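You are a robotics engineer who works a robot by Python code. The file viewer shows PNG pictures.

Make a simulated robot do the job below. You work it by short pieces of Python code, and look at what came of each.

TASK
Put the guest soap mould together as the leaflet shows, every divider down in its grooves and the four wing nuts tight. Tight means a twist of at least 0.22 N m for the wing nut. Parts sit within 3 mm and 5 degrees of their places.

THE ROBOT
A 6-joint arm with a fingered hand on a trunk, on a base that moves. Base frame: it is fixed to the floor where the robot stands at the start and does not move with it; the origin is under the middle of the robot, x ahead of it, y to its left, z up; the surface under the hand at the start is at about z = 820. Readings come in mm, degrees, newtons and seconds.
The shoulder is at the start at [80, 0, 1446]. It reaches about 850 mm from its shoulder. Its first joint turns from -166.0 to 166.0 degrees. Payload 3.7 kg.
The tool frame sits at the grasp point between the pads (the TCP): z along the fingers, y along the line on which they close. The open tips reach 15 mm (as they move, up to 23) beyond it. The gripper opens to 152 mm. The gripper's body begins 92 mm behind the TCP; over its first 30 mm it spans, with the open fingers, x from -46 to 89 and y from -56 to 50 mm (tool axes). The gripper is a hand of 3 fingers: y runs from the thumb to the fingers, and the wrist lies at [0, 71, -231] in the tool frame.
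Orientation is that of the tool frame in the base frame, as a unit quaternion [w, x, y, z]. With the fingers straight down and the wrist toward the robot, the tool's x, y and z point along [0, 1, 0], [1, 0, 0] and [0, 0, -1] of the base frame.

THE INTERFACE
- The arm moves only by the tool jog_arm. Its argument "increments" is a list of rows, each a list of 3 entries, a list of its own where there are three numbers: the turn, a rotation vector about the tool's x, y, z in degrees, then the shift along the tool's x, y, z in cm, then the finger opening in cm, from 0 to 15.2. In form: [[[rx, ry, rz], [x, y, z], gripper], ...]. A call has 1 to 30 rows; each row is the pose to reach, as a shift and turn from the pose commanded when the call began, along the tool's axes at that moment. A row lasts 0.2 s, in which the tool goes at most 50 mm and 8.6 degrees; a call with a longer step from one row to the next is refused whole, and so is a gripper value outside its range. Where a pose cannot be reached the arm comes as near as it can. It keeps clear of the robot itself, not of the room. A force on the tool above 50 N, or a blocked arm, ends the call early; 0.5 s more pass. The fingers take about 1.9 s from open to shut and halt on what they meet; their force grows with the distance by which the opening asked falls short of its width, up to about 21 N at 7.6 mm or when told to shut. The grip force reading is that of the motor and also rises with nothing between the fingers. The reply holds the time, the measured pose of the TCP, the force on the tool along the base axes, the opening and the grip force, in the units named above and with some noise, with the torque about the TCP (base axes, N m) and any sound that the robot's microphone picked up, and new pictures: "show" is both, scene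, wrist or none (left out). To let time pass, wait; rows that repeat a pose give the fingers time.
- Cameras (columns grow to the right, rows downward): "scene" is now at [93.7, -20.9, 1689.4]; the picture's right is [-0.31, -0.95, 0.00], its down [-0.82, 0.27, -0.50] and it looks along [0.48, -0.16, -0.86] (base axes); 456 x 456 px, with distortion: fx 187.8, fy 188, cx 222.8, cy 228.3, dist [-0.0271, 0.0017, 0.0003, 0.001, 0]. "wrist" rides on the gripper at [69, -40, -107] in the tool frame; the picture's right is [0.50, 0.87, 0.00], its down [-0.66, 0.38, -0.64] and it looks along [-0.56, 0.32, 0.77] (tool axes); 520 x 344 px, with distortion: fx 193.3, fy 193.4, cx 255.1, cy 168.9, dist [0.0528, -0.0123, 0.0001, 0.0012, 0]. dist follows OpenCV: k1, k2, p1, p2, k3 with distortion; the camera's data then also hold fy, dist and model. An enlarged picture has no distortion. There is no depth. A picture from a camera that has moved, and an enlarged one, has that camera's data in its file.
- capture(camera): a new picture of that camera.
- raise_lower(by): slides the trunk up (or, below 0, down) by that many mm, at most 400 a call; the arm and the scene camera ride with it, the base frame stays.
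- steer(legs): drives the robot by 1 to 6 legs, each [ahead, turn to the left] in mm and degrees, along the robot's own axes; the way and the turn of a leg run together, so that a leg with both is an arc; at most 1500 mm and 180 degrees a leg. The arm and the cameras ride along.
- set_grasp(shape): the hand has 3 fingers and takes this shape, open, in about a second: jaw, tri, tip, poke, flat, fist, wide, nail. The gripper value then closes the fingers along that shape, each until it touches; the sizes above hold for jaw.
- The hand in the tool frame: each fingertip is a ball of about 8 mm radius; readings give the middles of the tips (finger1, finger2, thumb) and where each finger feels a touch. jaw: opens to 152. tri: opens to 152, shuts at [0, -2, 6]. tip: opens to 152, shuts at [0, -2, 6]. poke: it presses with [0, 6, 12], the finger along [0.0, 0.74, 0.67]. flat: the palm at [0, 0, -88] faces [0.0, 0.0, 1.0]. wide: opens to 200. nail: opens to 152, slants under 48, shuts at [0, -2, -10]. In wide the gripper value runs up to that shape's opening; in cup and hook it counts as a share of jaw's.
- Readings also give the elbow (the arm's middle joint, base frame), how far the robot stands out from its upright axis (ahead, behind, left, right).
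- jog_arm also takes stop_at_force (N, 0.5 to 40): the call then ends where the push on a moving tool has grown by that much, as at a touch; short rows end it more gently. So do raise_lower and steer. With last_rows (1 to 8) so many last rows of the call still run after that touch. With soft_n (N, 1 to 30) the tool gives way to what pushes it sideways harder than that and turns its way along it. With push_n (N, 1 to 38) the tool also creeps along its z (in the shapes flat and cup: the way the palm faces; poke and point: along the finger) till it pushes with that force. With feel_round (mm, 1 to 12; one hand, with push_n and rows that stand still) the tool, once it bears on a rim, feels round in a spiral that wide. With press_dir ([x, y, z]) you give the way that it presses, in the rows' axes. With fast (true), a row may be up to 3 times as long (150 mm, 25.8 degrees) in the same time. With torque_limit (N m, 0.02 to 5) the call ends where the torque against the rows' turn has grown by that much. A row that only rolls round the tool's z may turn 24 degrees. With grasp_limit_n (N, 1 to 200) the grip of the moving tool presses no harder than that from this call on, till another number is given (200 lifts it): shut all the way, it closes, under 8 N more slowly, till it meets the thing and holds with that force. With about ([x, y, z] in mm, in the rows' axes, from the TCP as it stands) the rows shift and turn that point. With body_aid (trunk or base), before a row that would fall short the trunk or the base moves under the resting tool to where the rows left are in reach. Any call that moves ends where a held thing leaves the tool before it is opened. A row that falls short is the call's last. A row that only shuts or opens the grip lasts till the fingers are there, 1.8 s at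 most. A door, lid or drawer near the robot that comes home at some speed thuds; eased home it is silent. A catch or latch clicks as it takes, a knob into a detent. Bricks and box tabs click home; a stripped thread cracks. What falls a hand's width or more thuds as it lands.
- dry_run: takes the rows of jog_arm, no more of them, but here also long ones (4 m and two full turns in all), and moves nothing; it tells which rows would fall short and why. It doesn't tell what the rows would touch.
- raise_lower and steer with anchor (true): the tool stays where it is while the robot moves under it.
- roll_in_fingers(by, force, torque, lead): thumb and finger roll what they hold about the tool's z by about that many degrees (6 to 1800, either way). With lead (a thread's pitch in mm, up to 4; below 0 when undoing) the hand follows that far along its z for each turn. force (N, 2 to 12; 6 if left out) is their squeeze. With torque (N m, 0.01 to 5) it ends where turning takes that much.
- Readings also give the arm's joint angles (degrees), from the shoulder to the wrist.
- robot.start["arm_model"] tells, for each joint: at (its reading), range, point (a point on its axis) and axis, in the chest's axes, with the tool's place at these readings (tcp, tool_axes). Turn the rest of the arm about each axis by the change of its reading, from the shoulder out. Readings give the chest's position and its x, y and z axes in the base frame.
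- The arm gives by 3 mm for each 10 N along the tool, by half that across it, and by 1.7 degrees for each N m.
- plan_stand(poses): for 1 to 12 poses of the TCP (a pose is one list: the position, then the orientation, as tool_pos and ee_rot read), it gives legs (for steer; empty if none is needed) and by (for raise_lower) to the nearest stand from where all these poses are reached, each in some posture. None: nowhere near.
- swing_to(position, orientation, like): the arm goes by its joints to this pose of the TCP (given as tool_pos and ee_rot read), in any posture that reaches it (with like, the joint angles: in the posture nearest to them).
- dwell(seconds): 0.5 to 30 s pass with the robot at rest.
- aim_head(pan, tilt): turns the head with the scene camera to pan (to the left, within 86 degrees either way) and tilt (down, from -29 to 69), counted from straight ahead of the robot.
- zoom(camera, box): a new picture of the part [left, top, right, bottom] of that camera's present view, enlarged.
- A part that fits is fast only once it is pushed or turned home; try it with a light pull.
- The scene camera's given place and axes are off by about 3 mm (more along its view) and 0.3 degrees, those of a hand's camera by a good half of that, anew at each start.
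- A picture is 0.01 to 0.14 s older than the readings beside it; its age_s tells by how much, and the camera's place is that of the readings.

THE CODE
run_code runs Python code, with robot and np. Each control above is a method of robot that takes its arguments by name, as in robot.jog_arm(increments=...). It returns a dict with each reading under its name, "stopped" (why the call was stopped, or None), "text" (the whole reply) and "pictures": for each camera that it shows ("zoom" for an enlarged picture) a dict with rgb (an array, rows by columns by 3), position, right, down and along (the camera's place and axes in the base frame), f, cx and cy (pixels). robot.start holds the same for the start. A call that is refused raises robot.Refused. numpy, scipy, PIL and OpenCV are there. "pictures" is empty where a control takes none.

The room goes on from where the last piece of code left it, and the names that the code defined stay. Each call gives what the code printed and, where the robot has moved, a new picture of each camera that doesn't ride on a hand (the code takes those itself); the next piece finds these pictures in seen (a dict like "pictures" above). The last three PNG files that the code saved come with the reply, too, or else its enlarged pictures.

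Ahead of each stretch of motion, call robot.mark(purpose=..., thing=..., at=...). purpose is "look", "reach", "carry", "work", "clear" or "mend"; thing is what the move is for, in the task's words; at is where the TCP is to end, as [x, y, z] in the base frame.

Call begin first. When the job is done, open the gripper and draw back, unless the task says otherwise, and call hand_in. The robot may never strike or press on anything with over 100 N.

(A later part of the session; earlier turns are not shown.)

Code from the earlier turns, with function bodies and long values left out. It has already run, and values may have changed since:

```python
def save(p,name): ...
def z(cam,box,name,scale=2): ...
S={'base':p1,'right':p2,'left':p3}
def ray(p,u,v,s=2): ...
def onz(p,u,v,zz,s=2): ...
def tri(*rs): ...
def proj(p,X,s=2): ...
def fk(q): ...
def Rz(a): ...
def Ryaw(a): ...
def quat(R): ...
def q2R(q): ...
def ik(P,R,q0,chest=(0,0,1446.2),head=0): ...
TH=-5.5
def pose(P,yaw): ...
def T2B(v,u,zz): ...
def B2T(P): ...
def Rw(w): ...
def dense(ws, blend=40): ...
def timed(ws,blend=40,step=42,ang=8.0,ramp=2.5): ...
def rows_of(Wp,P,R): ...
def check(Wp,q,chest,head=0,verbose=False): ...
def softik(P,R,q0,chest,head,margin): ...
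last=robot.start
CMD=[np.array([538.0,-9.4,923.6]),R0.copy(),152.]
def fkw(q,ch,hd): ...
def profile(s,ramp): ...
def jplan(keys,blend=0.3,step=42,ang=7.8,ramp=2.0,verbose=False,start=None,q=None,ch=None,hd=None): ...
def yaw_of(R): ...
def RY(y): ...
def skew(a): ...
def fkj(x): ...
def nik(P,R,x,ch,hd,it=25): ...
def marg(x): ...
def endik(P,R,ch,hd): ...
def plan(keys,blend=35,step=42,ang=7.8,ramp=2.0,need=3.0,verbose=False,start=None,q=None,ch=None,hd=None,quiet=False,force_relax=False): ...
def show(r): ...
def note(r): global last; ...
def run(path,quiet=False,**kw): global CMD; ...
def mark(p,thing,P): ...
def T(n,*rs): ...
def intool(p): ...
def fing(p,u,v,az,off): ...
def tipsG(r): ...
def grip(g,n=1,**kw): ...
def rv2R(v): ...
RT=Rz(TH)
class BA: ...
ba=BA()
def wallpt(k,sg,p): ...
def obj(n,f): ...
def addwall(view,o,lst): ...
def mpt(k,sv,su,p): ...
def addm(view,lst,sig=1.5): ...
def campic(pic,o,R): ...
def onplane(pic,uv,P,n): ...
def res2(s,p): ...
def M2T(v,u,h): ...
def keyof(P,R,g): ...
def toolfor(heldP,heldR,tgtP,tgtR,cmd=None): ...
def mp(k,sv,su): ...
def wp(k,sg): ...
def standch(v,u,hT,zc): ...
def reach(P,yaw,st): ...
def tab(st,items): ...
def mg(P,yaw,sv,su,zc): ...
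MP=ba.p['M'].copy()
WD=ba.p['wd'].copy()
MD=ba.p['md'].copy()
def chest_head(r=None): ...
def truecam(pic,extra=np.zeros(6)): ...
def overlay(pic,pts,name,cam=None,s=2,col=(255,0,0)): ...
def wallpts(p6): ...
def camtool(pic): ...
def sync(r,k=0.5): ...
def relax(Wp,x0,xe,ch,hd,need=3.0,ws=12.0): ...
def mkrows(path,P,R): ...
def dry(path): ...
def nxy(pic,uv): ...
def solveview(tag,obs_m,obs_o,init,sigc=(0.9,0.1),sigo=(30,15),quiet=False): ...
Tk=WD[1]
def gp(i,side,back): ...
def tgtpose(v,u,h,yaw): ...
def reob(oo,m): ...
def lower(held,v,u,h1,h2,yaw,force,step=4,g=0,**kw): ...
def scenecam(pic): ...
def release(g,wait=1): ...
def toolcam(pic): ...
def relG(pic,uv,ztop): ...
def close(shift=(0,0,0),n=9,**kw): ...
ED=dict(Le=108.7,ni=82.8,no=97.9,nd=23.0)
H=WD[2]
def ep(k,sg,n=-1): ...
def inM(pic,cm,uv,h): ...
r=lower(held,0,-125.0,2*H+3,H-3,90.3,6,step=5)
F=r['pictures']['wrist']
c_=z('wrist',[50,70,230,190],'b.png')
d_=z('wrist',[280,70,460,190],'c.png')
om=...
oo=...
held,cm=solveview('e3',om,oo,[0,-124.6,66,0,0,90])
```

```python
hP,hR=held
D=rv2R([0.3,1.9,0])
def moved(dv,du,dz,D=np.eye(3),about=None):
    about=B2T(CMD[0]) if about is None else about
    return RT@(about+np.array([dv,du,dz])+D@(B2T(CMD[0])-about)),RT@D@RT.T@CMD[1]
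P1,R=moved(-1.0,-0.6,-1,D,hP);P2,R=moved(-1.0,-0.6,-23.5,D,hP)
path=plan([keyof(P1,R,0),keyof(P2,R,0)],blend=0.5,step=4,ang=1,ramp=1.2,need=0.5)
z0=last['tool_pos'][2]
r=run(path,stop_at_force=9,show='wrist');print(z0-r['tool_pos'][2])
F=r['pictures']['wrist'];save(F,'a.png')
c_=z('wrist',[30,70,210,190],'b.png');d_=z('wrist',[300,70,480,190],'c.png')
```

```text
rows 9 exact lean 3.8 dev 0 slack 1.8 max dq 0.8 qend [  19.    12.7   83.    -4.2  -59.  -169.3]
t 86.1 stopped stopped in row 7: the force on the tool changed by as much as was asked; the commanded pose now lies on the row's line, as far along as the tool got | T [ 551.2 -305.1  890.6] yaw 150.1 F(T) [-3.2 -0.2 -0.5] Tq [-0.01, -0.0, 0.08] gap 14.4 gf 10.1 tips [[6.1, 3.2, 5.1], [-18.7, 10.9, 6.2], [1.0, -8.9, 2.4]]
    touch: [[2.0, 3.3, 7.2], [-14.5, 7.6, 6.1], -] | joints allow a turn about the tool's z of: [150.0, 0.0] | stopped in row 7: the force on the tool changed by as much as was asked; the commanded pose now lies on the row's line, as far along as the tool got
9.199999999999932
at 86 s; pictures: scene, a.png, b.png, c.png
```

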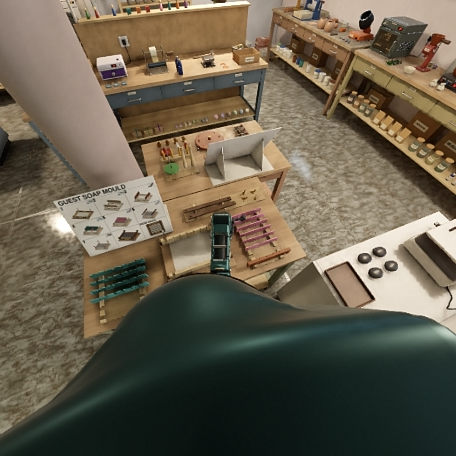

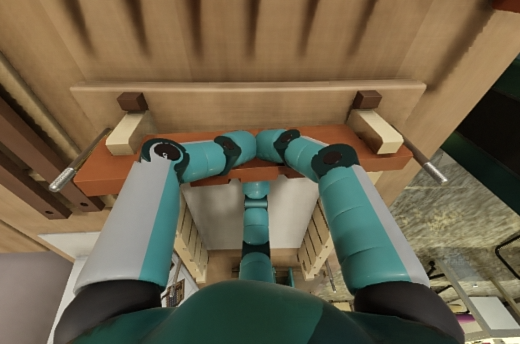

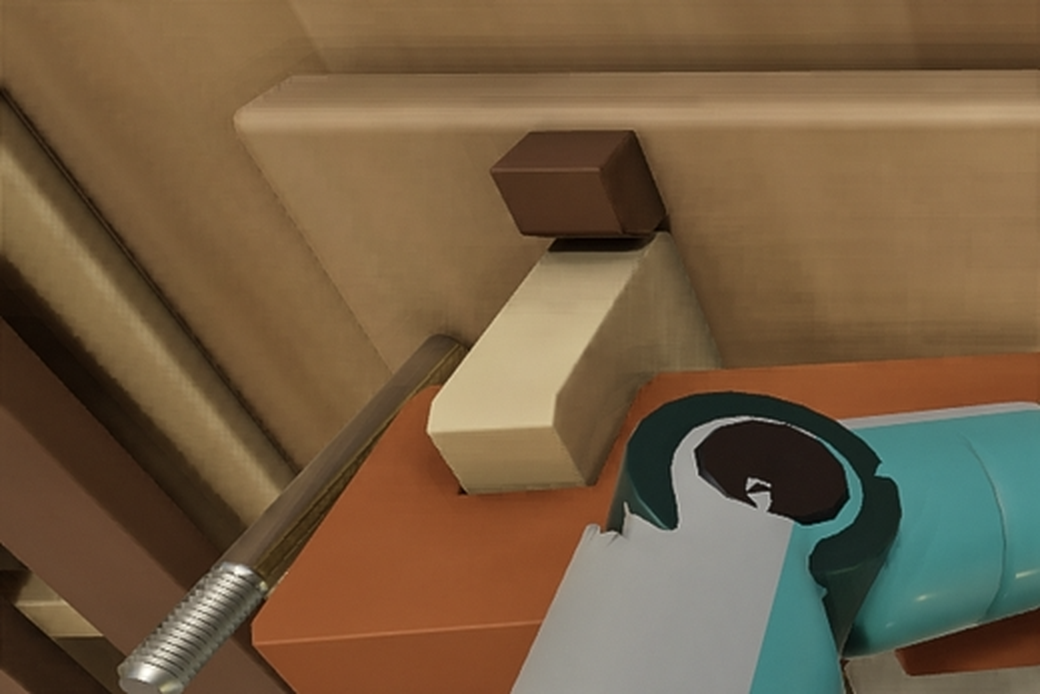

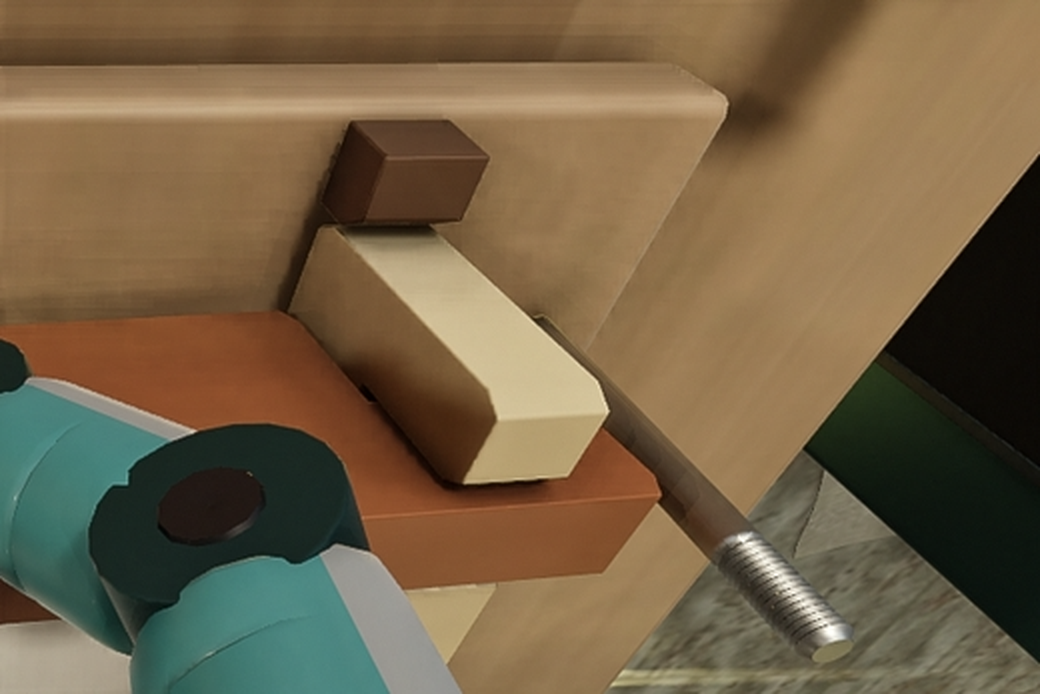

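```python
S['e4c'],S['e4d']=c_,d_
S['e4f']=z('wrist',[330,95,410,160],'a.png');S['e4g']=z('wrist',[95,105,175,170],'b.png');S['e4h']=z('wrist',[60,140,180,220],'c.png')
```

```text
at 86 s; pictures: a.png, b.png, c.png
```

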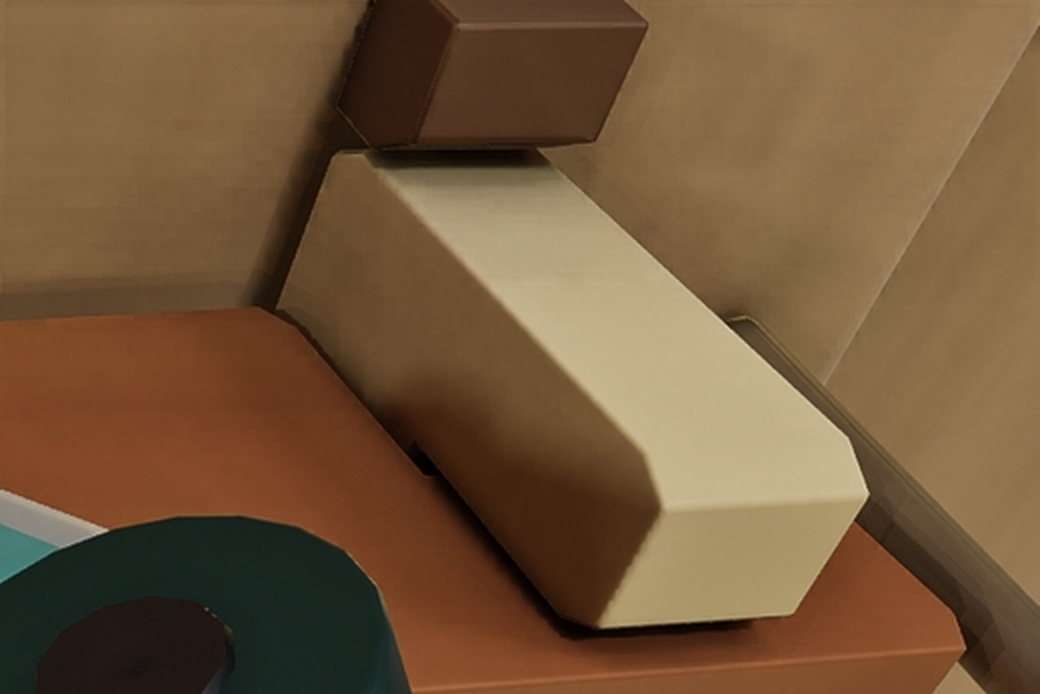

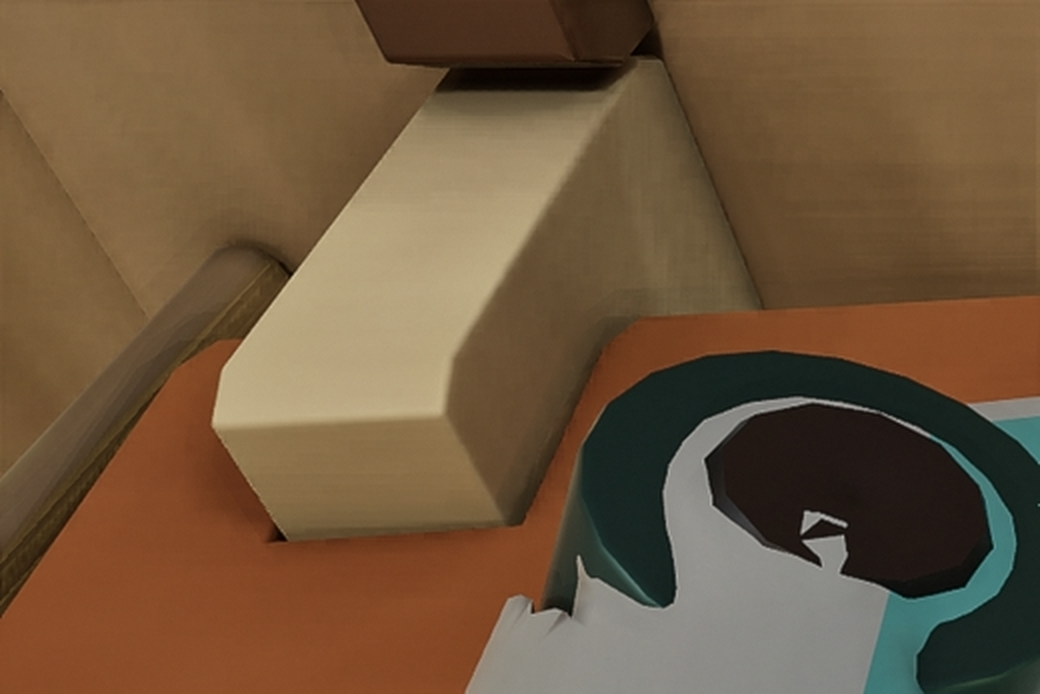

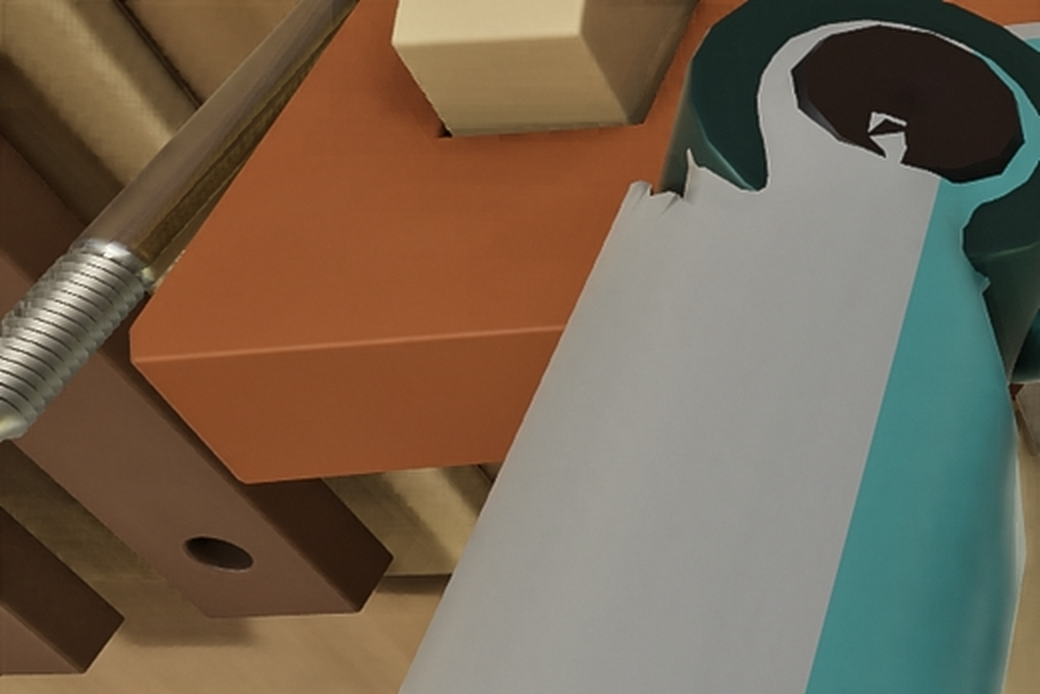

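```python
e2c=None
f_,g_,h_=S['e4f'],S['e4g'],S['e4h']
# stop size from the earlier views of the near stops
o_,R_=ba.cam('p2');print(inM(S['p2c'],(o_,R_),(391,162),0),inM(S['p2d'],(o_,R_),(536,132),0))
UO=(inM(S['p2c'],(o_,R_),(391,162),0)[1]-inM(S['p2d'],(o_,R_),(536,132),0)[1])/2;print(UO)
om=[(c_,mp('st',1,-1),(140,686)),(d_,mp('st',-1,-1),(830,653)),(c_,(MD[7],-UO,0),(633,131)),(d_,(-MD[7],-UO,0),(351,121)),(c_,(MD[8],-UO,0),(527,131)),(d_,(-MD[8],-UO,0),(448,119))]
oo=[(h_,ep('t',-1),(132,361)),(h_,ep('t',-1,1),(245,483)),(g_,ep('no',-1),(266,542)),(g_,ep('ni',-1),(523,525)),(g_,ep('bn',-1),(643,318)),(g_,ep('bo',-1),(222,339)),
(d_,ep('t',1),(660,497)),(d_,ep('t',1,1),(602,572)),(f_,ep('bn',1),(258,307))]
held,cm=solveview('e4',om,oo,[0,-124.6,58,0,0,90])
print(np.array([inM(g_,cm,p,H) for p in [(212,427),(445,416),(287,541),(505,525)]]).T)
print(np.array([inM(f_,cm,p,H) for p in [(869,495),(663,508),(793,614),(596,628)]]).T)
for sg in (1,-1): print('ceiling',rv2R(MP[3:]).T@(held[0]+held[1]@np.array([-Tk/2,sg*90.3,-23])-MP[:3]))
```

```text
[-83.3 157.8   0. ] [ -83.4 -157.9   -0. ]
157.8250430199737
e4 cam [0.03, -0.68, -0.83, -0.13, -0.03, 0.07] 
  obj in mould [-4.95, -126.37, 59.63] tilt [0.27, -6.26, -1.02] sd [0.36, 0.15, 0.15, 0.2, 0.19, 0.15] rms 2.27 bad [(6, [2.8, 0.6]), (9, [-4.4, -1.2]), (10, [3.8, -0.6]), (11, [-8.2, 1.5]), (14, [-4.5, 0.4])]
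[[  94.5   80.    94.4   80.1]
 [-142.9 -143.5 -133.7 -134.8]
 [  46.4   46.4   46.4   46.4]]
[[-101.   -88.2 -101.   -88.2]
 [-143.  -142.1 -133.3 -132.3]
 [  46.4   46.4   46.4   46.4]]
ceiling [ -92.3 -131.3   26.9]
ceiling [  87.2 -134.6   46.6]
at 86 s; pictures: none, as the robot has not moved
```

```python
mark('mend','end wall',T2B(555,-302,880))
RM=rv2R(MP[3:]);hm=RM.T@(held[0]-MP[:3])
def tp(v,u,h,tilt,yaw): return M2T(v,u,h),RM@rv2R(tilt)@Rz(yaw)
ks=[keyof(*toolfor(*held,*tp(hm[0]-0.3,-124.3,hm[2]+1.0,[0,-6.26,0],90.4)),0),
    keyof(*toolfor(*held,*tp(hm[0]-0.3,-124.3,hm[2]+0.0,[0,-6.0,0],90.4)),0),
    keyof(*toolfor(*held,*tp(-0.6,-124.8,H+3,[0,-0.3,0],90.3)),0),
    keyof(*toolfor(*held,*tp(-0.3,-124.8,H-3.5,[0,0,0],90.3)),0)]
path=plan(ks,blend=0.3,step=2.5,ang=1.2,ramp=1.0,need=0.5)
z0=last['tool_pos'][2]
r=run(path,stop_at_force=12,show='wrist');print(z0-r['tool_pos'][2])
F=r['pictures']['wrist'];save(F,'a.png')
c_=z('wrist',[20,70,200,190],'b.png');d_=z('wrist',[310,70,490,190],'c.png')
```

```text
rows 10 exact lean 8.6 dev 0 slack 0.7 max dq 1.8 qend [  17.5   17.9   75.9   -6.2  -63.  -169.4]
t 88.5 stopped None | T [ 557.9 -303.9  878.7] yaw 151.4 F(T) [-4.8 -3.  10.9] Tq [0.07, 0.07, 0.06] gap 14.8 gf 10.0 tips [[4.6, 3.0, 4.0], [-18.7, 10.9, 6.2], [1.0, -8.9, 2.4]]
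    touch: [[1.0, 3.3, 5.6], [-13.4, 8.1, 6.4], [-2.5, -4.5, 2.9]] | joints allow a turn about the tool's z of: [100.0, 0.0]
11.899999999999977
at 88 s; pictures: scene, a.png, b.png, c.png
```

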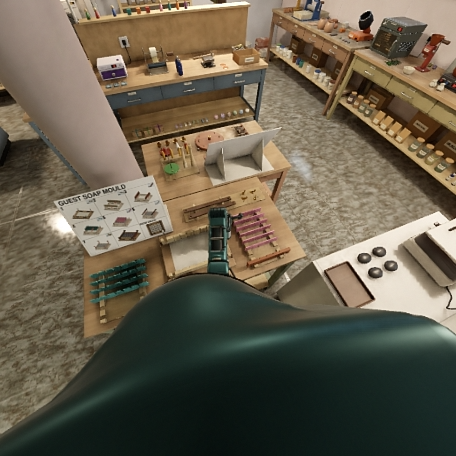

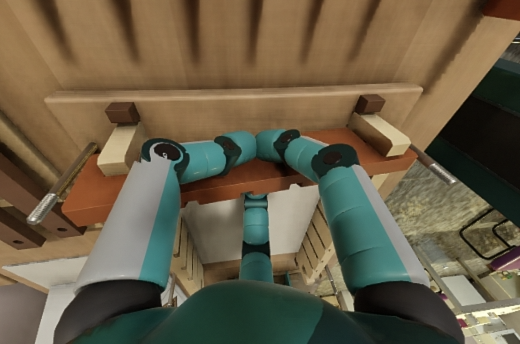

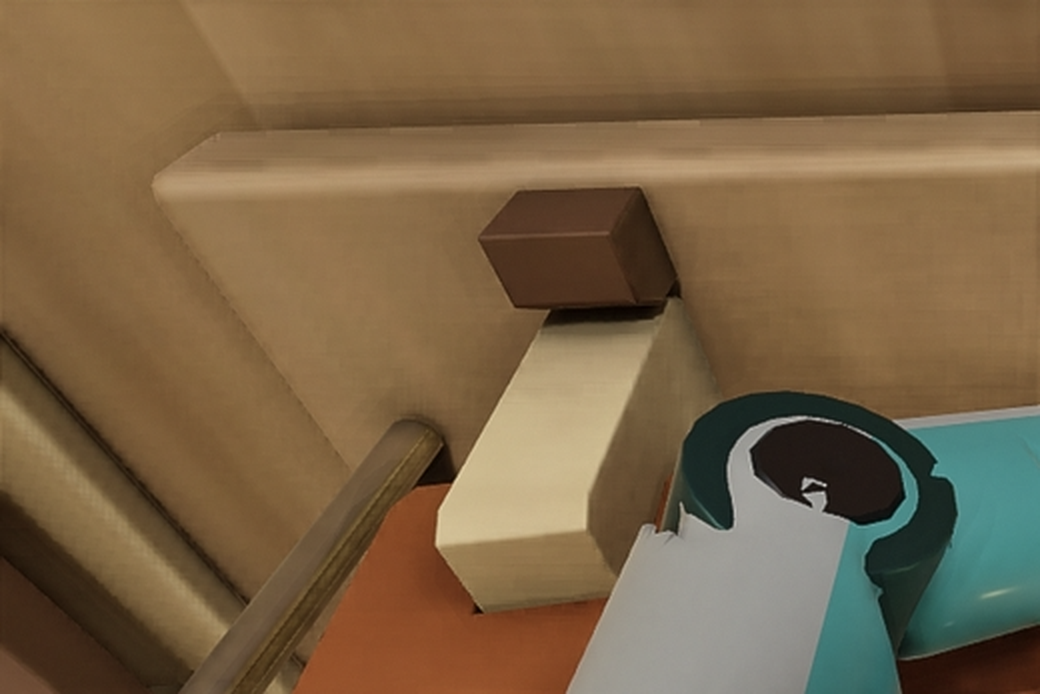

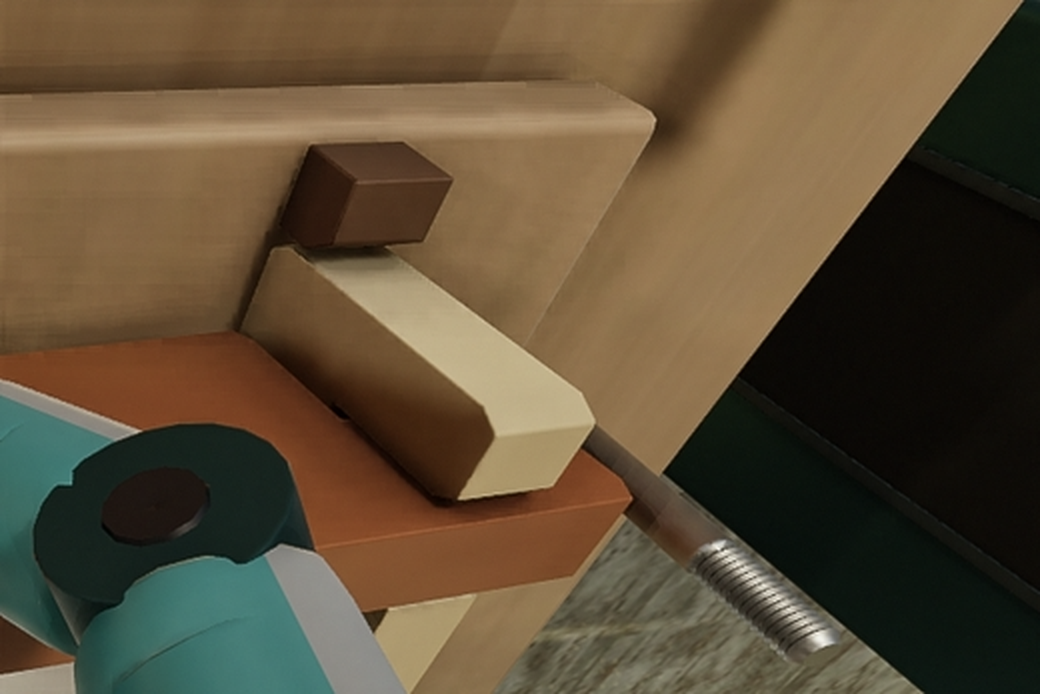

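```python
ks=[keyof(*moved(-2.5,0,4.5),0),keyof(*moved(-3.0,4.0,5.0),0)]
path=plan(ks,blend=0.3,step=2.0,ang=1.2,ramp=1.0,need=0.5)
r=run(path+[path[-1]]*2,show='wrist')
F=r['pictures']['wrist'];save(F,'a.png')
c_=z('wrist',[20,70,200,190],'b.png');d_=z('wrist',[310,70,490,190],'c.png')
```

```text
rows 6 exact lean 8.6 dev 0 slack 1.9 max dq 0.6 qend [  17.1   17.4   77.7   -6.4  -64.3 -169.1]
t 90.1 stopped None | T [ 555.4 -302.1  877.6] yaw 151.1 F(T) [ 2.9 -5.1 -0.8] Tq [-0.07, -0.03, 0.05] gap 14.4 gf 10.2 tips [[4.6, 3.0, 4.0], [-19.7, 11.5, 7.5], [0.2, -9.6, 2.2]]
    mean force: [2.21, -5.0, -0.57] | touch: [[0.9, 3.3, 8.3], [-14.6, 8.2, 7.0], -] | joints allow a turn about the tool's z of: [100.0, 0.0]
at 90 s; pictures: scene, a.png, b.png, c.png
```

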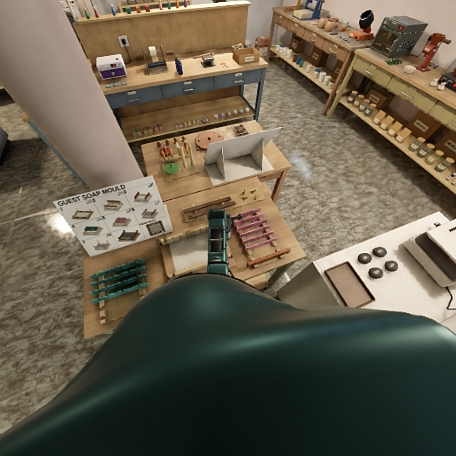

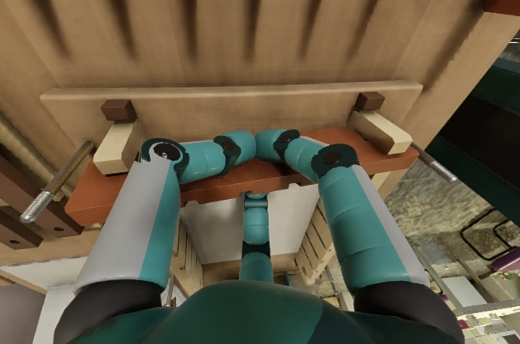

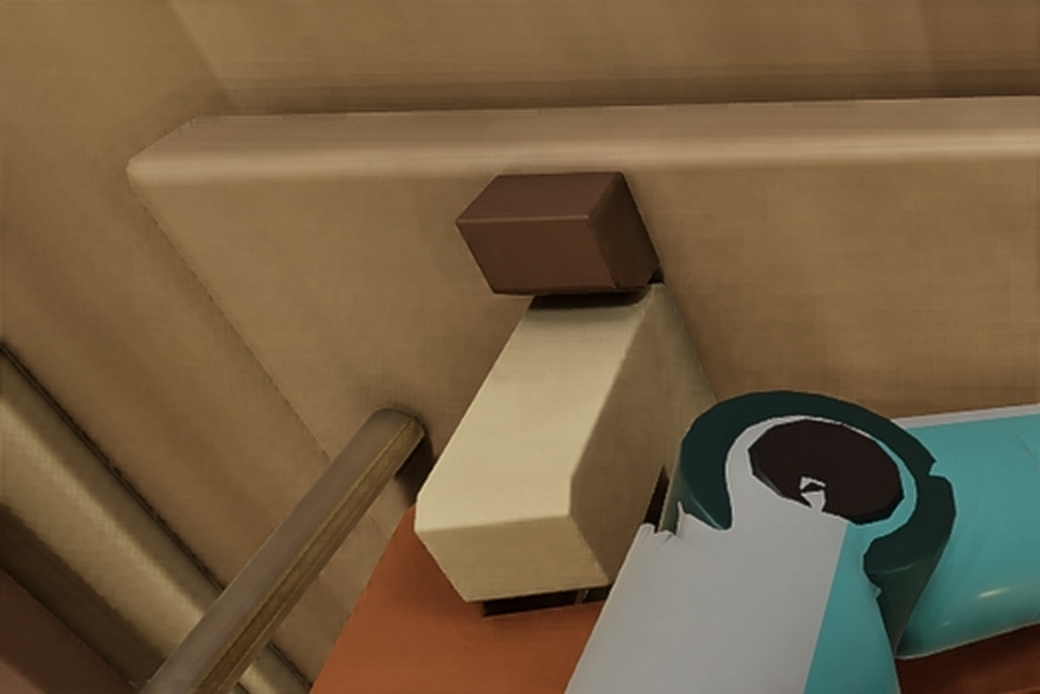

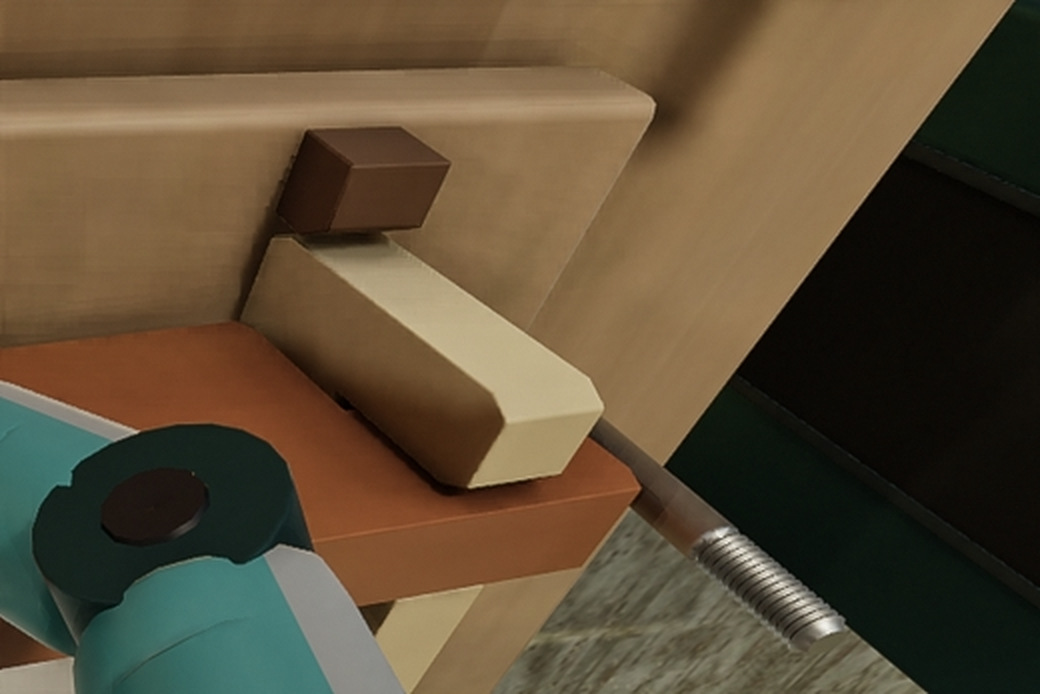

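```python
ks=[keyof(*moved(2.0,-1.0,-2),0),keyof(*moved(4.5,-2.5,-16),0)]
path=plan(ks,blend=0.3,step=2.5,ang=1.2,ramp=1.0,need=0.5)
z0=last['tool_pos'][2]
r=run(path,stop_at_force=10,show='wrist');print(z0-r['tool_pos'][2])
F=r['pictures']['wrist'];save(F,'a.png')
c_=z('wrist',[10,70,190,190],'b.png');d_=z('wrist',[310,70,490,190],'c.png')
```

```text
rows 8 exact lean 8.6 dev 0 slack 2.3 max dq 0.8 qend [  17.2   17.9   73.6   -6.5  -60.7 -168.9]
t 91.9 stopped None | T [ 558.  -302.1  865.2] yaw 151.3 F(T) [ 0.6 -1.1  3.4] Tq [0.03, 0.0, 0.04] gap 14.4 gf 10.3 tips [[4.6, 3.0, 4.0], [-19.7, 11.5, 7.5], [0.1, -8.7, 2.0]]
    touch: [[1.5, 4.6, 5.6], [-13.7, 8.0, 6.5], -] | joints allow a turn about the tool's z of: [90.0, 0.0]
12.399999999999977
at 92 s; pictures: scene, a.png, b.png, c.png
```

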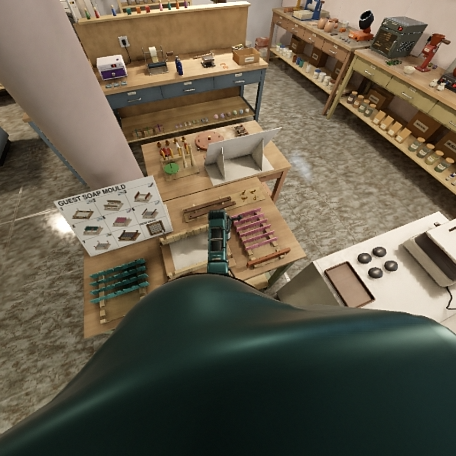

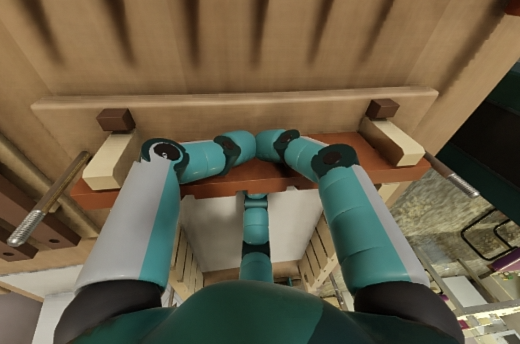

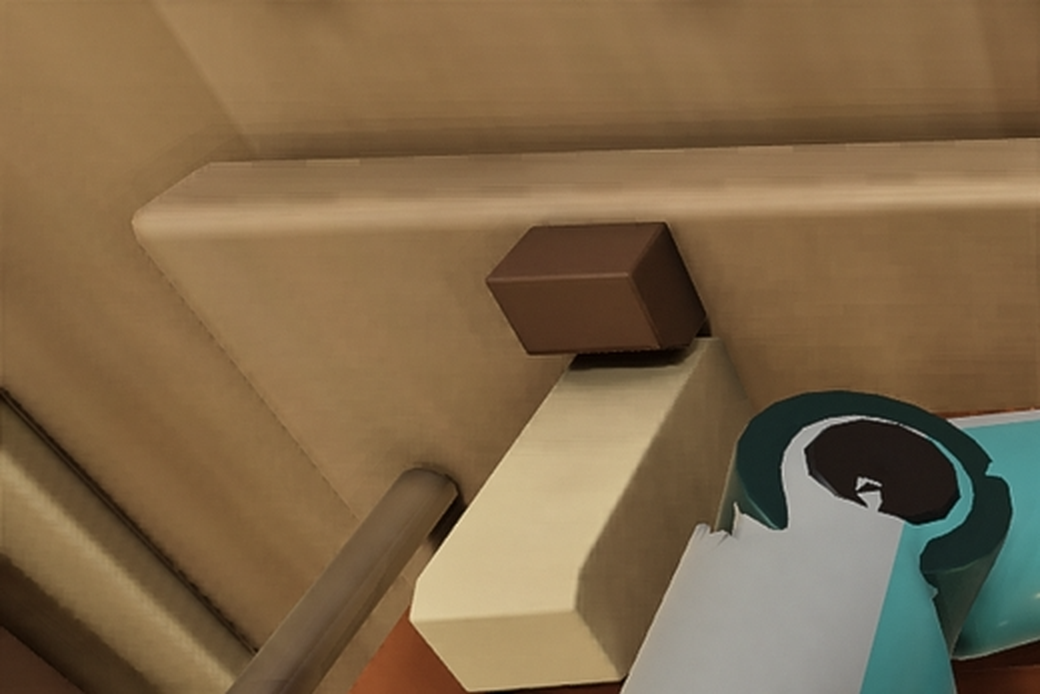

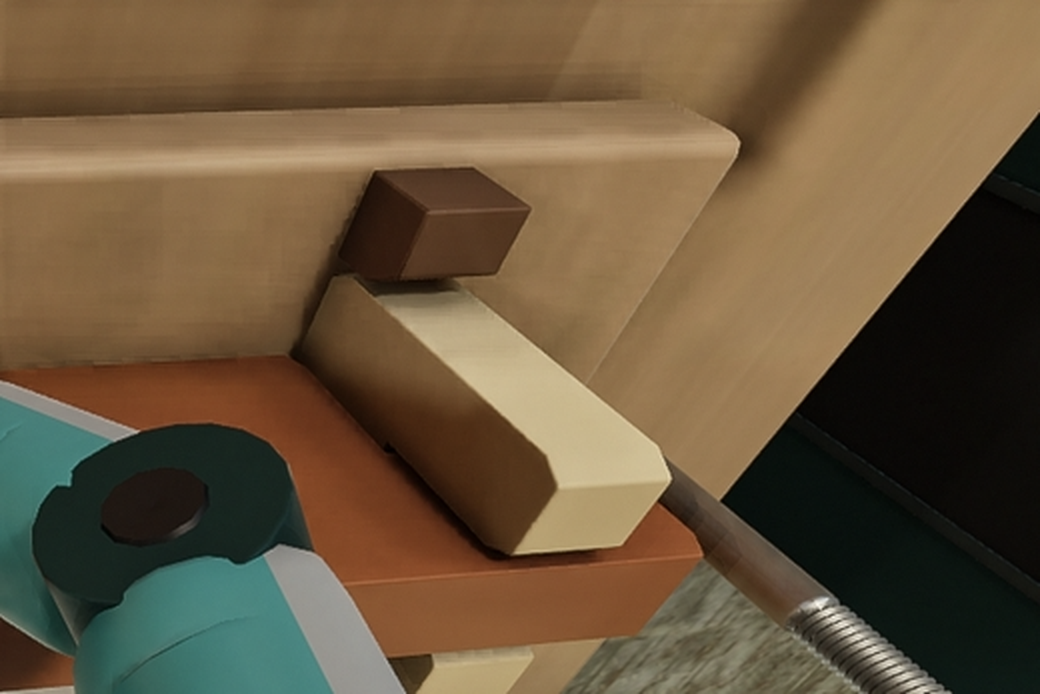

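```python
ch0,hd0=chest_head();print(B2T(ch0),hd0-TH)
def mgl(P,yaw,zc,tilt=(0,0,0)):
    ch=ch0.copy();ch[2]=zc;x,e=endik(T2B(*P),RT@rv2R(tilt)@RT.T@RY(yaw),ch,hd0)
    return (round(float(marg(x)),0),round(float(x[2]),0)) if e<0.5 else 'far'
for zc in (1445,1478):
    print(zc)
    for yaw in (0,60,-120):
        print(' pick',yaw,[mgl((395+(8 if yaw!=60 else -8),-484,zz),yaw,zc) for zz in (870,900,935)])
    for yaw in (-30,-90):
        print(' place',yaw,[mgl((555,-45+8*(1 if yaw==-30 else -1),zz),yaw,zc) for zz in (880,900,938)])
    for t in (-15,-10,10,15):
        print(' lean',t,'pick 0',[mgl((403,-484,zz),0,zc,(t,0,0)) for zz in (870,900,935)],'place -90',[mgl((555,-53,zz),-90,zc,(0,-t,0)) for zz in (880,938)])
        print('      ','pick 60',[mgl((387,-484,zz),60,zc,(t,0,0)) for zz in (870,935)],'place -30',[mgl((555,-37,zz),-30,zc,(0,-t,0)) for zz in (880,900,938)])
```

```text
[  66.9 -148.4 1443.8] -1.7962877355473363
1445
 pick 0 [(6.0, 48.0), (-1.0, 58.0), (-8.0, 67.0)]
 pick 60 [(33.0, 77.0), (27.0, 84.0), (22.0, 91.0)]
 pick -120 [(11.0, 55.0), (5.0, 64.0), (-2.0, 72.0)]
 place -30 [(3.0, 47.0), (-2.0, 54.0), (-10.0, 64.0)]
 place -90 [(26.0, 73.0), (22.0, 78.0), (16.0, 85.0)]
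 lean -15 pick 0 [(7.0, 63.0), (1.0, 71.0), (-5.0, 78.0)] place -90 [(23.0, 48.0), (12.0, 65.0)]
       pick 60 [(37.0, 81.0), (28.0, 95.0)] place -30 ['far', 'far', 'far']
 lean -10 pick 0 [(6.0, 59.0), (0.0, 67.0), (-6.0, 75.0)] place -90 [(23.0, 58.0), (12.0, 73.0)]
       pick 60 [(35.0, 80.0), (26.0, 94.0)] place -30 ['far', 'far', (-8.0, 40.0)]
 lean 10 pick 0 [(15.0, 21.0), (2.0, 42.0), (-7.0, 54.0)] place -90 [(31.0, 83.0), (22.0, 95.0)]
       pick 60 [(30.0, 70.0), (18.0, 84.0)] place -30 [(4.0, 66.0), (-0.0, 71.0), (-8.0, 79.0)]
 lean 15 pick 0 ['far', (7.0, 25.0), (-5.0, 44.0)] place -90 [(35.0, 87.0), (26.0, 99.0)]
       pick 60 [(29.0, 65.0), (16.0, 80.0)] place -30 [(6.0, 73.0), (2.0, 78.0), (-5.0, 85.0)]
1478
 pick 0 [(17.0, 31.0), (7.0, 47.0), (-1.0, 59.0)]
 pick 60 [(39.0, 68.0), (33.0, 76.0), (27.0, 84.0)]
 pick -120 [(19.0, 42.0), (11.0, 54.0), (4.0, 64.0)]
 place -30 [(14.0, 29.0), (7.0, 42.0), (-3.0, 55.0)]
 place -90 [(32.0, 64.0), (28.0, 70.0), (21.0, 79.0)]
 lean -15 pick 0 [(14.0, 52.0), (7.0, 62.0), (1.0, 71.0)] place -90 [(29.0, 31.0), (17.0, 56.0)]
       pick 60 [(41.0, 72.0), (32.0, 88.0)] place -30 ['far', 'far', 'far']
 lean -10 pick 0 [(14.0, 47.0), (7.0, 58.0), (-0.0, 68.0)] place -90 [(30.0, 47.0), (18.0, 65.0)]
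       pick 60 [(41.0, 71.0), (31.0, 88.0)] place -30 ['far', 'far', 'far']
 lean 10 pick 0 ['far', (12.0, 14.0), (1.0, 42.0)] place -90 [(37.0, 75.0), (27.0, 89.0)]
       pick 60 [(37.0, 60.0), (24.0, 77.0)] place -30 [(11.0, 57.0), (7.0, 63.0), (-1.0, 72.0)]
 lean 15 pick 0 ['far', 'far', (6.0, 27.0)] place -90 [(41.0, 79.0), (31.0, 92.0)]
       pick 60 [(37.0, 55.0), (23.0, 73.0)] place -30 [(13.0, 64.0), (9.0, 70.0), (1.0, 79.0)]
at 92 s; pictures: none, as the robot has not moved
```

```python
mark('clear','end wall',CMD[0]+[0,0,35])
r=release(32)
def trunk(by,**kw):
    z0=last['chest position'][2];r=note(robot.raise_lower(by=by,**kw));show(r)
    if not kw.get('anchor'): CMD[0]=CMD[0]+[0,0,by]
    print('chest',z0,'->',r['chest position'][2]);return r
r=trunk(33)
CMD[0]=0.5*(CMD[0]+np.array(r['tool_pos']))
save(robot.capture(camera='wrist')['pictures']['wrist'],'a.png')
c_=z('wrist',[50,60,230,180],'b.png');d_=z('wrist',[280,60,460,180],'c.png')
```

```text
t 93.9 stopped None | T [ 558.8 -302.9  866.8] yaw 151.2 F(T) [ 0.6 -0.6 -0.5] Tq [-0.04, 0.02, -0.03] gap 32.3 gf 0.1 tips [[20.5, 12.1, 6.4], [-22.5, 12.5, 6.0], [-0.4, -23.4, 6.1]]
    mean force: [0.01, 0.06, 0.28] | joints allow a turn about the tool's z of: [90.0, 0.0]
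t 94.9 stopped None | T [ 559.2 -302.2  899.8] yaw 151.2 F(T) [-0.3 -0.4 -0.3] Tq [-0.05, -0.01, 0.0] gap 31.7 gf 0.1 tips [[21.6, 12.4, 7.3], [-22.5, 12.5, 6.0], [-0.4, -23.4, 6.1]]
chest 1444.9 -> 1475.5
at 95 s; pictures: scene, a.png, b.png, c.png
```

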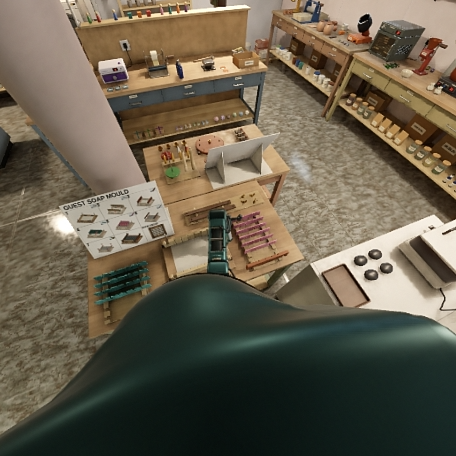

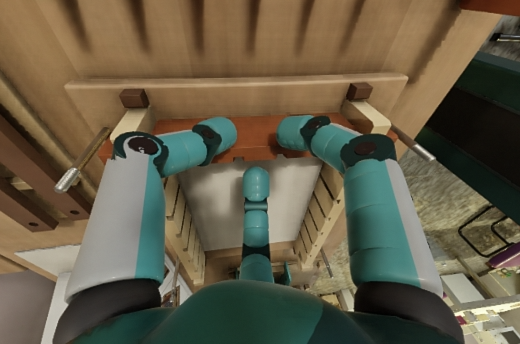

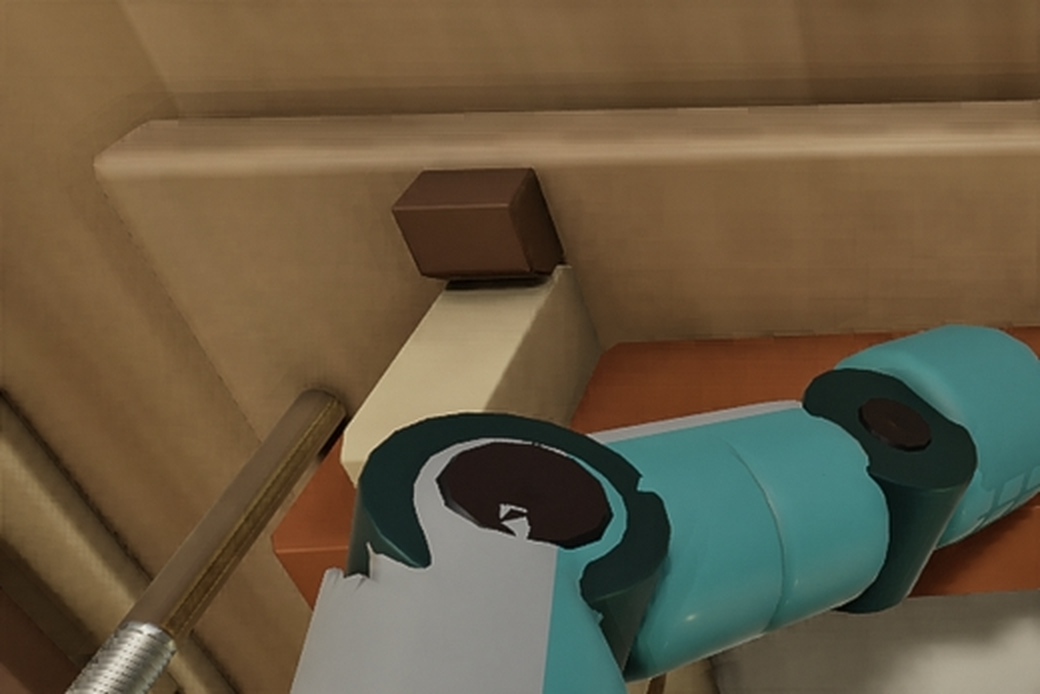

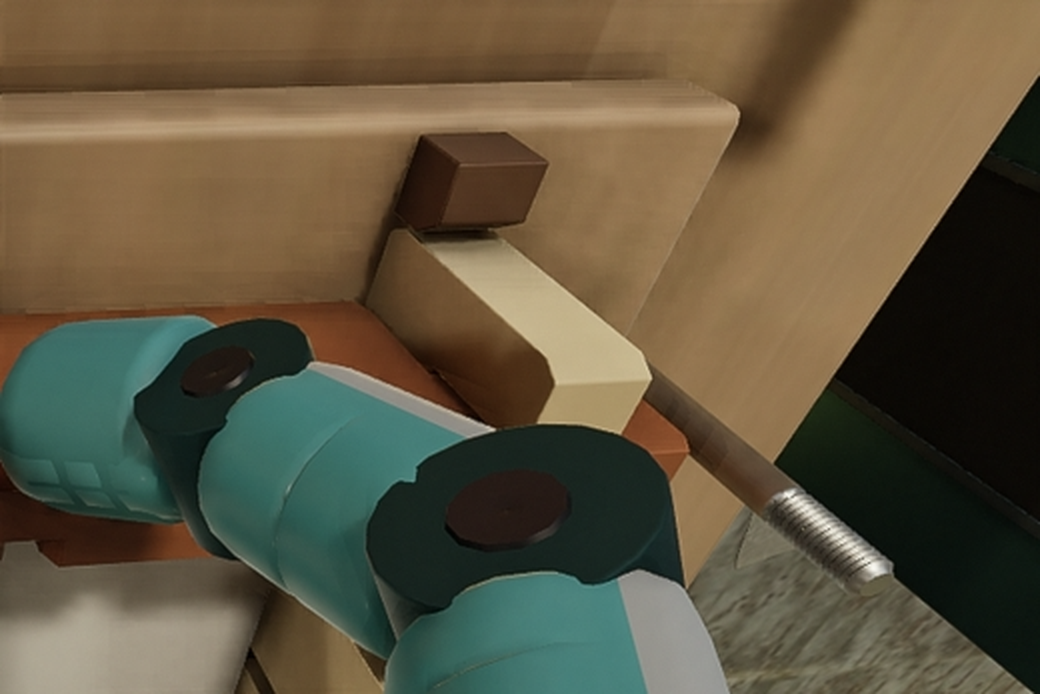

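```python
om=[(d_,mp('st',-1,-1),(874,586)),(c_,(MD[7],-UO,0),(532,169)),(d_,(-MD[7],-UO,0),(421,134)),(c_,(MD[8],-UO,0),(424,171)),(d_,(-MD[8],-UO,0),(508,132))]
oo=[(c_,ep('t',-1),(273,551)),(c_,ep('bn',-1),(612,344)),(d_,ep('t',1),(689,450)),(d_,ep('bn',1),(358,301))]
held,cm=solveview('e5',om,oo,[0,-124.6,46,0,0,90])
print(np.array([inM(d_,cm,p,H) for p in [(651,378),(556,384)]]).T)
path=plan([(T2B(520,-340,945),125,32),(T2B(403.5,-483.5,925),10,32),(T2B(403.5,-483.5,897),0,32)],blend=[40,14],verbose=True)
print(dry(path))
```

```text
e5 cam [0.24, -1.86, -1.81, -0.05, -0.01, -0.07] 
  obj in mould [0.7, -125.49, 46.43] tilt [0.39, 0.51, 0.15] sd [1.23, 0.28, 0.37, 0.34, 0.77, 0.53] rms 2.06 bad [(6, [3.9, -0.5]), (8, [-6.9, -0.8])]
[[ -96.7  -83.5]
 [-143.8 -143.7]
 [  46.4   46.4]]
[ 555.4 -304.7  901.1] 149 lean 8.0 32 [  17.5   17.5   75.5   -7.7  -61.8 -167.2]
[ 547.5 -312.6  910.8] 144 lean 6.2 32 [  17.9   15.4   80.4  -11.2  -63.7 -162. ]
[ 537.  -323.   923.8] 137 lean 3.9 32 [  18.6   13.1   86.1  -15.7  -66.2 -155.4]
[ 527.2 -333.3  932.9] 129 lean 2.1 32 [  19.3   11.7   89.7  -19.9  -68.7 -148.9]
[ 518.1 -343.4  938.2] 122 lean 1.0 32 [  20.    11.    91.5  -23.8  -71.2 -142.4]
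[ 509.6 -353.3  940.7] 114 lean 0.4 32 [  20.8   10.9   92.1  -27.3  -73.8 -136.1]
[ 501.4 -362.9  941.3] 107 lean 0.1 32 [  21.7   11.2   91.7  -30.4  -76.6 -130. ]
[ 493.6 -372.5  940.5] 99 lean 0.0 32 [  22.7   11.9   90.6  -33.   -79.6 -124.1]
[ 485.9 -382.   939.1] 91 lean 0.0 32 [  23.8   12.8   89.1  -35.3  -82.6 -118.4]
[ 478.2 -391.5  937.8] 84 lean 0.0 32 [  25.    13.7   87.3  -37.1  -85.8 -112.9]
[ 470.5 -401.   936.5] 76 lean 0.0 32 [  26.4   14.9   85.4  -38.5  -88.9 -107.6]
[ 462.8 -410.5  935.2] 69 lean 0.0 32 [  27.9   16.1   83.3  -39.5  -92.  -102.3]
[ 455.1 -420.   933.9] 61 lean 0.0 32 [ 29.5  17.5  81.  -40.1 -95.1 -97.2]
[ 447.4 -429.5  932.5] 53 lean 0.0 32 [ 31.3  18.9  78.5 -40.4 -98.  -92. ]
[ 439.6 -439.   931.2] 46 lean 0.0 32 [  33.1   20.4   75.8  -40.2 -100.8  -86.8]
[ 431.9 -448.5  929.9] 38 lean 0.0 32 [  35.1   22.1   72.9  -39.7 -103.5  -81.6]
[ 424.2 -458.   928.6] 30 lean 0.0 32 [  37.1   23.8   69.9  -38.7 -106.   -76.2]
[ 416.5 -467.5  927.2] 23 lean 0.0 32 [  39.2   25.6   66.5  -37.4 -108.2  -70.7]
[ 409.  -476.7  925.3] 15 lean 0.0 32 [  41.3   27.5   62.9  -35.6 -110.1  -64.9]
[ 404.  -482.9  917. ] 8 lean 0.0 32 [  42.9   29.7   57.2  -32.9 -110.5  -57.6]
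[ 403.5 -483.5  902.3] 2 lean 0.0 32 [  43.6   32.    49.9  -29.9 -108.8  -50.2]
[ 403.5 -483.5  897. ] 0 lean 0.0 32 [  43.8   32.9   46.9  -28.9 -107.9  -47.7]
rows 22 exact lean 8.0 dev 0 slack 1.5 max dq 7.4 qend [  43.8   32.9   46.9  -28.9 -107.9  -47.7]
True
at 95 s; pictures: scene
```

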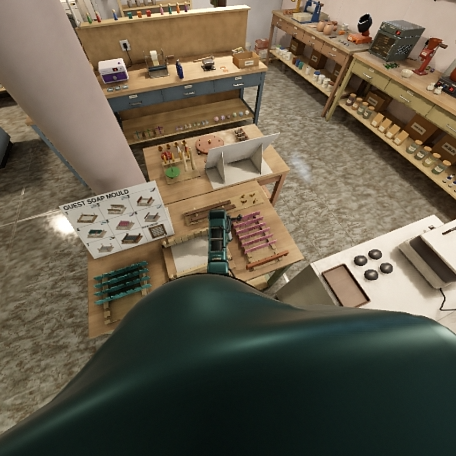

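```python
mark('reach','end wall',T2B(403.5,-483.5,870))
path=plan([keyof(CMD[0]+[0,0,22],CMD[1],32),(T2B(500,-360,942),110,32),(T2B(403.5,-483.5,925),10,32),(T2B(403.5,-483.5,897),0,32)],blend=[15,40,14])
if dry(path):
    r=run(path,show='wrist');sync(r);F=r['pictures']['wrist'];save(F,'a.png')
    c_=z('wrist',[150,150,285,260],'b.png');d_=z('wrist',[220,0,400,130],'c.png')
```

```text
rows 22 exact lean 8.6 dev 0 slack 0.0 max dq 7.4 qend [  43.8   32.9   46.9  -28.9 -107.9  -47.7]
t 99.7 stopped None | T [ 405.3 -483.4  898.7] yaw -0.1 F(T) [ 0.6 -0.1  0.3] Tq [-0.0, 0.02, 0.02] gap 31.7 gf 0.0 tips [[21.6, 12.4, 7.3], [-22.5, 12.5, 6.0], [-0.4, -23.4, 6.1]]
    joints allow a turn about the tool's z of: [220.0, -120.0]
sync [array([ 405.3, -483.4,  898.7]), array([ 406.5, -484.2,  898.9])] err [ 2.4 -0.3  1.8] [-0.55, 0.31, 0.01]
at 100 s; pictures: scene, a.png, b.png, c.png
```

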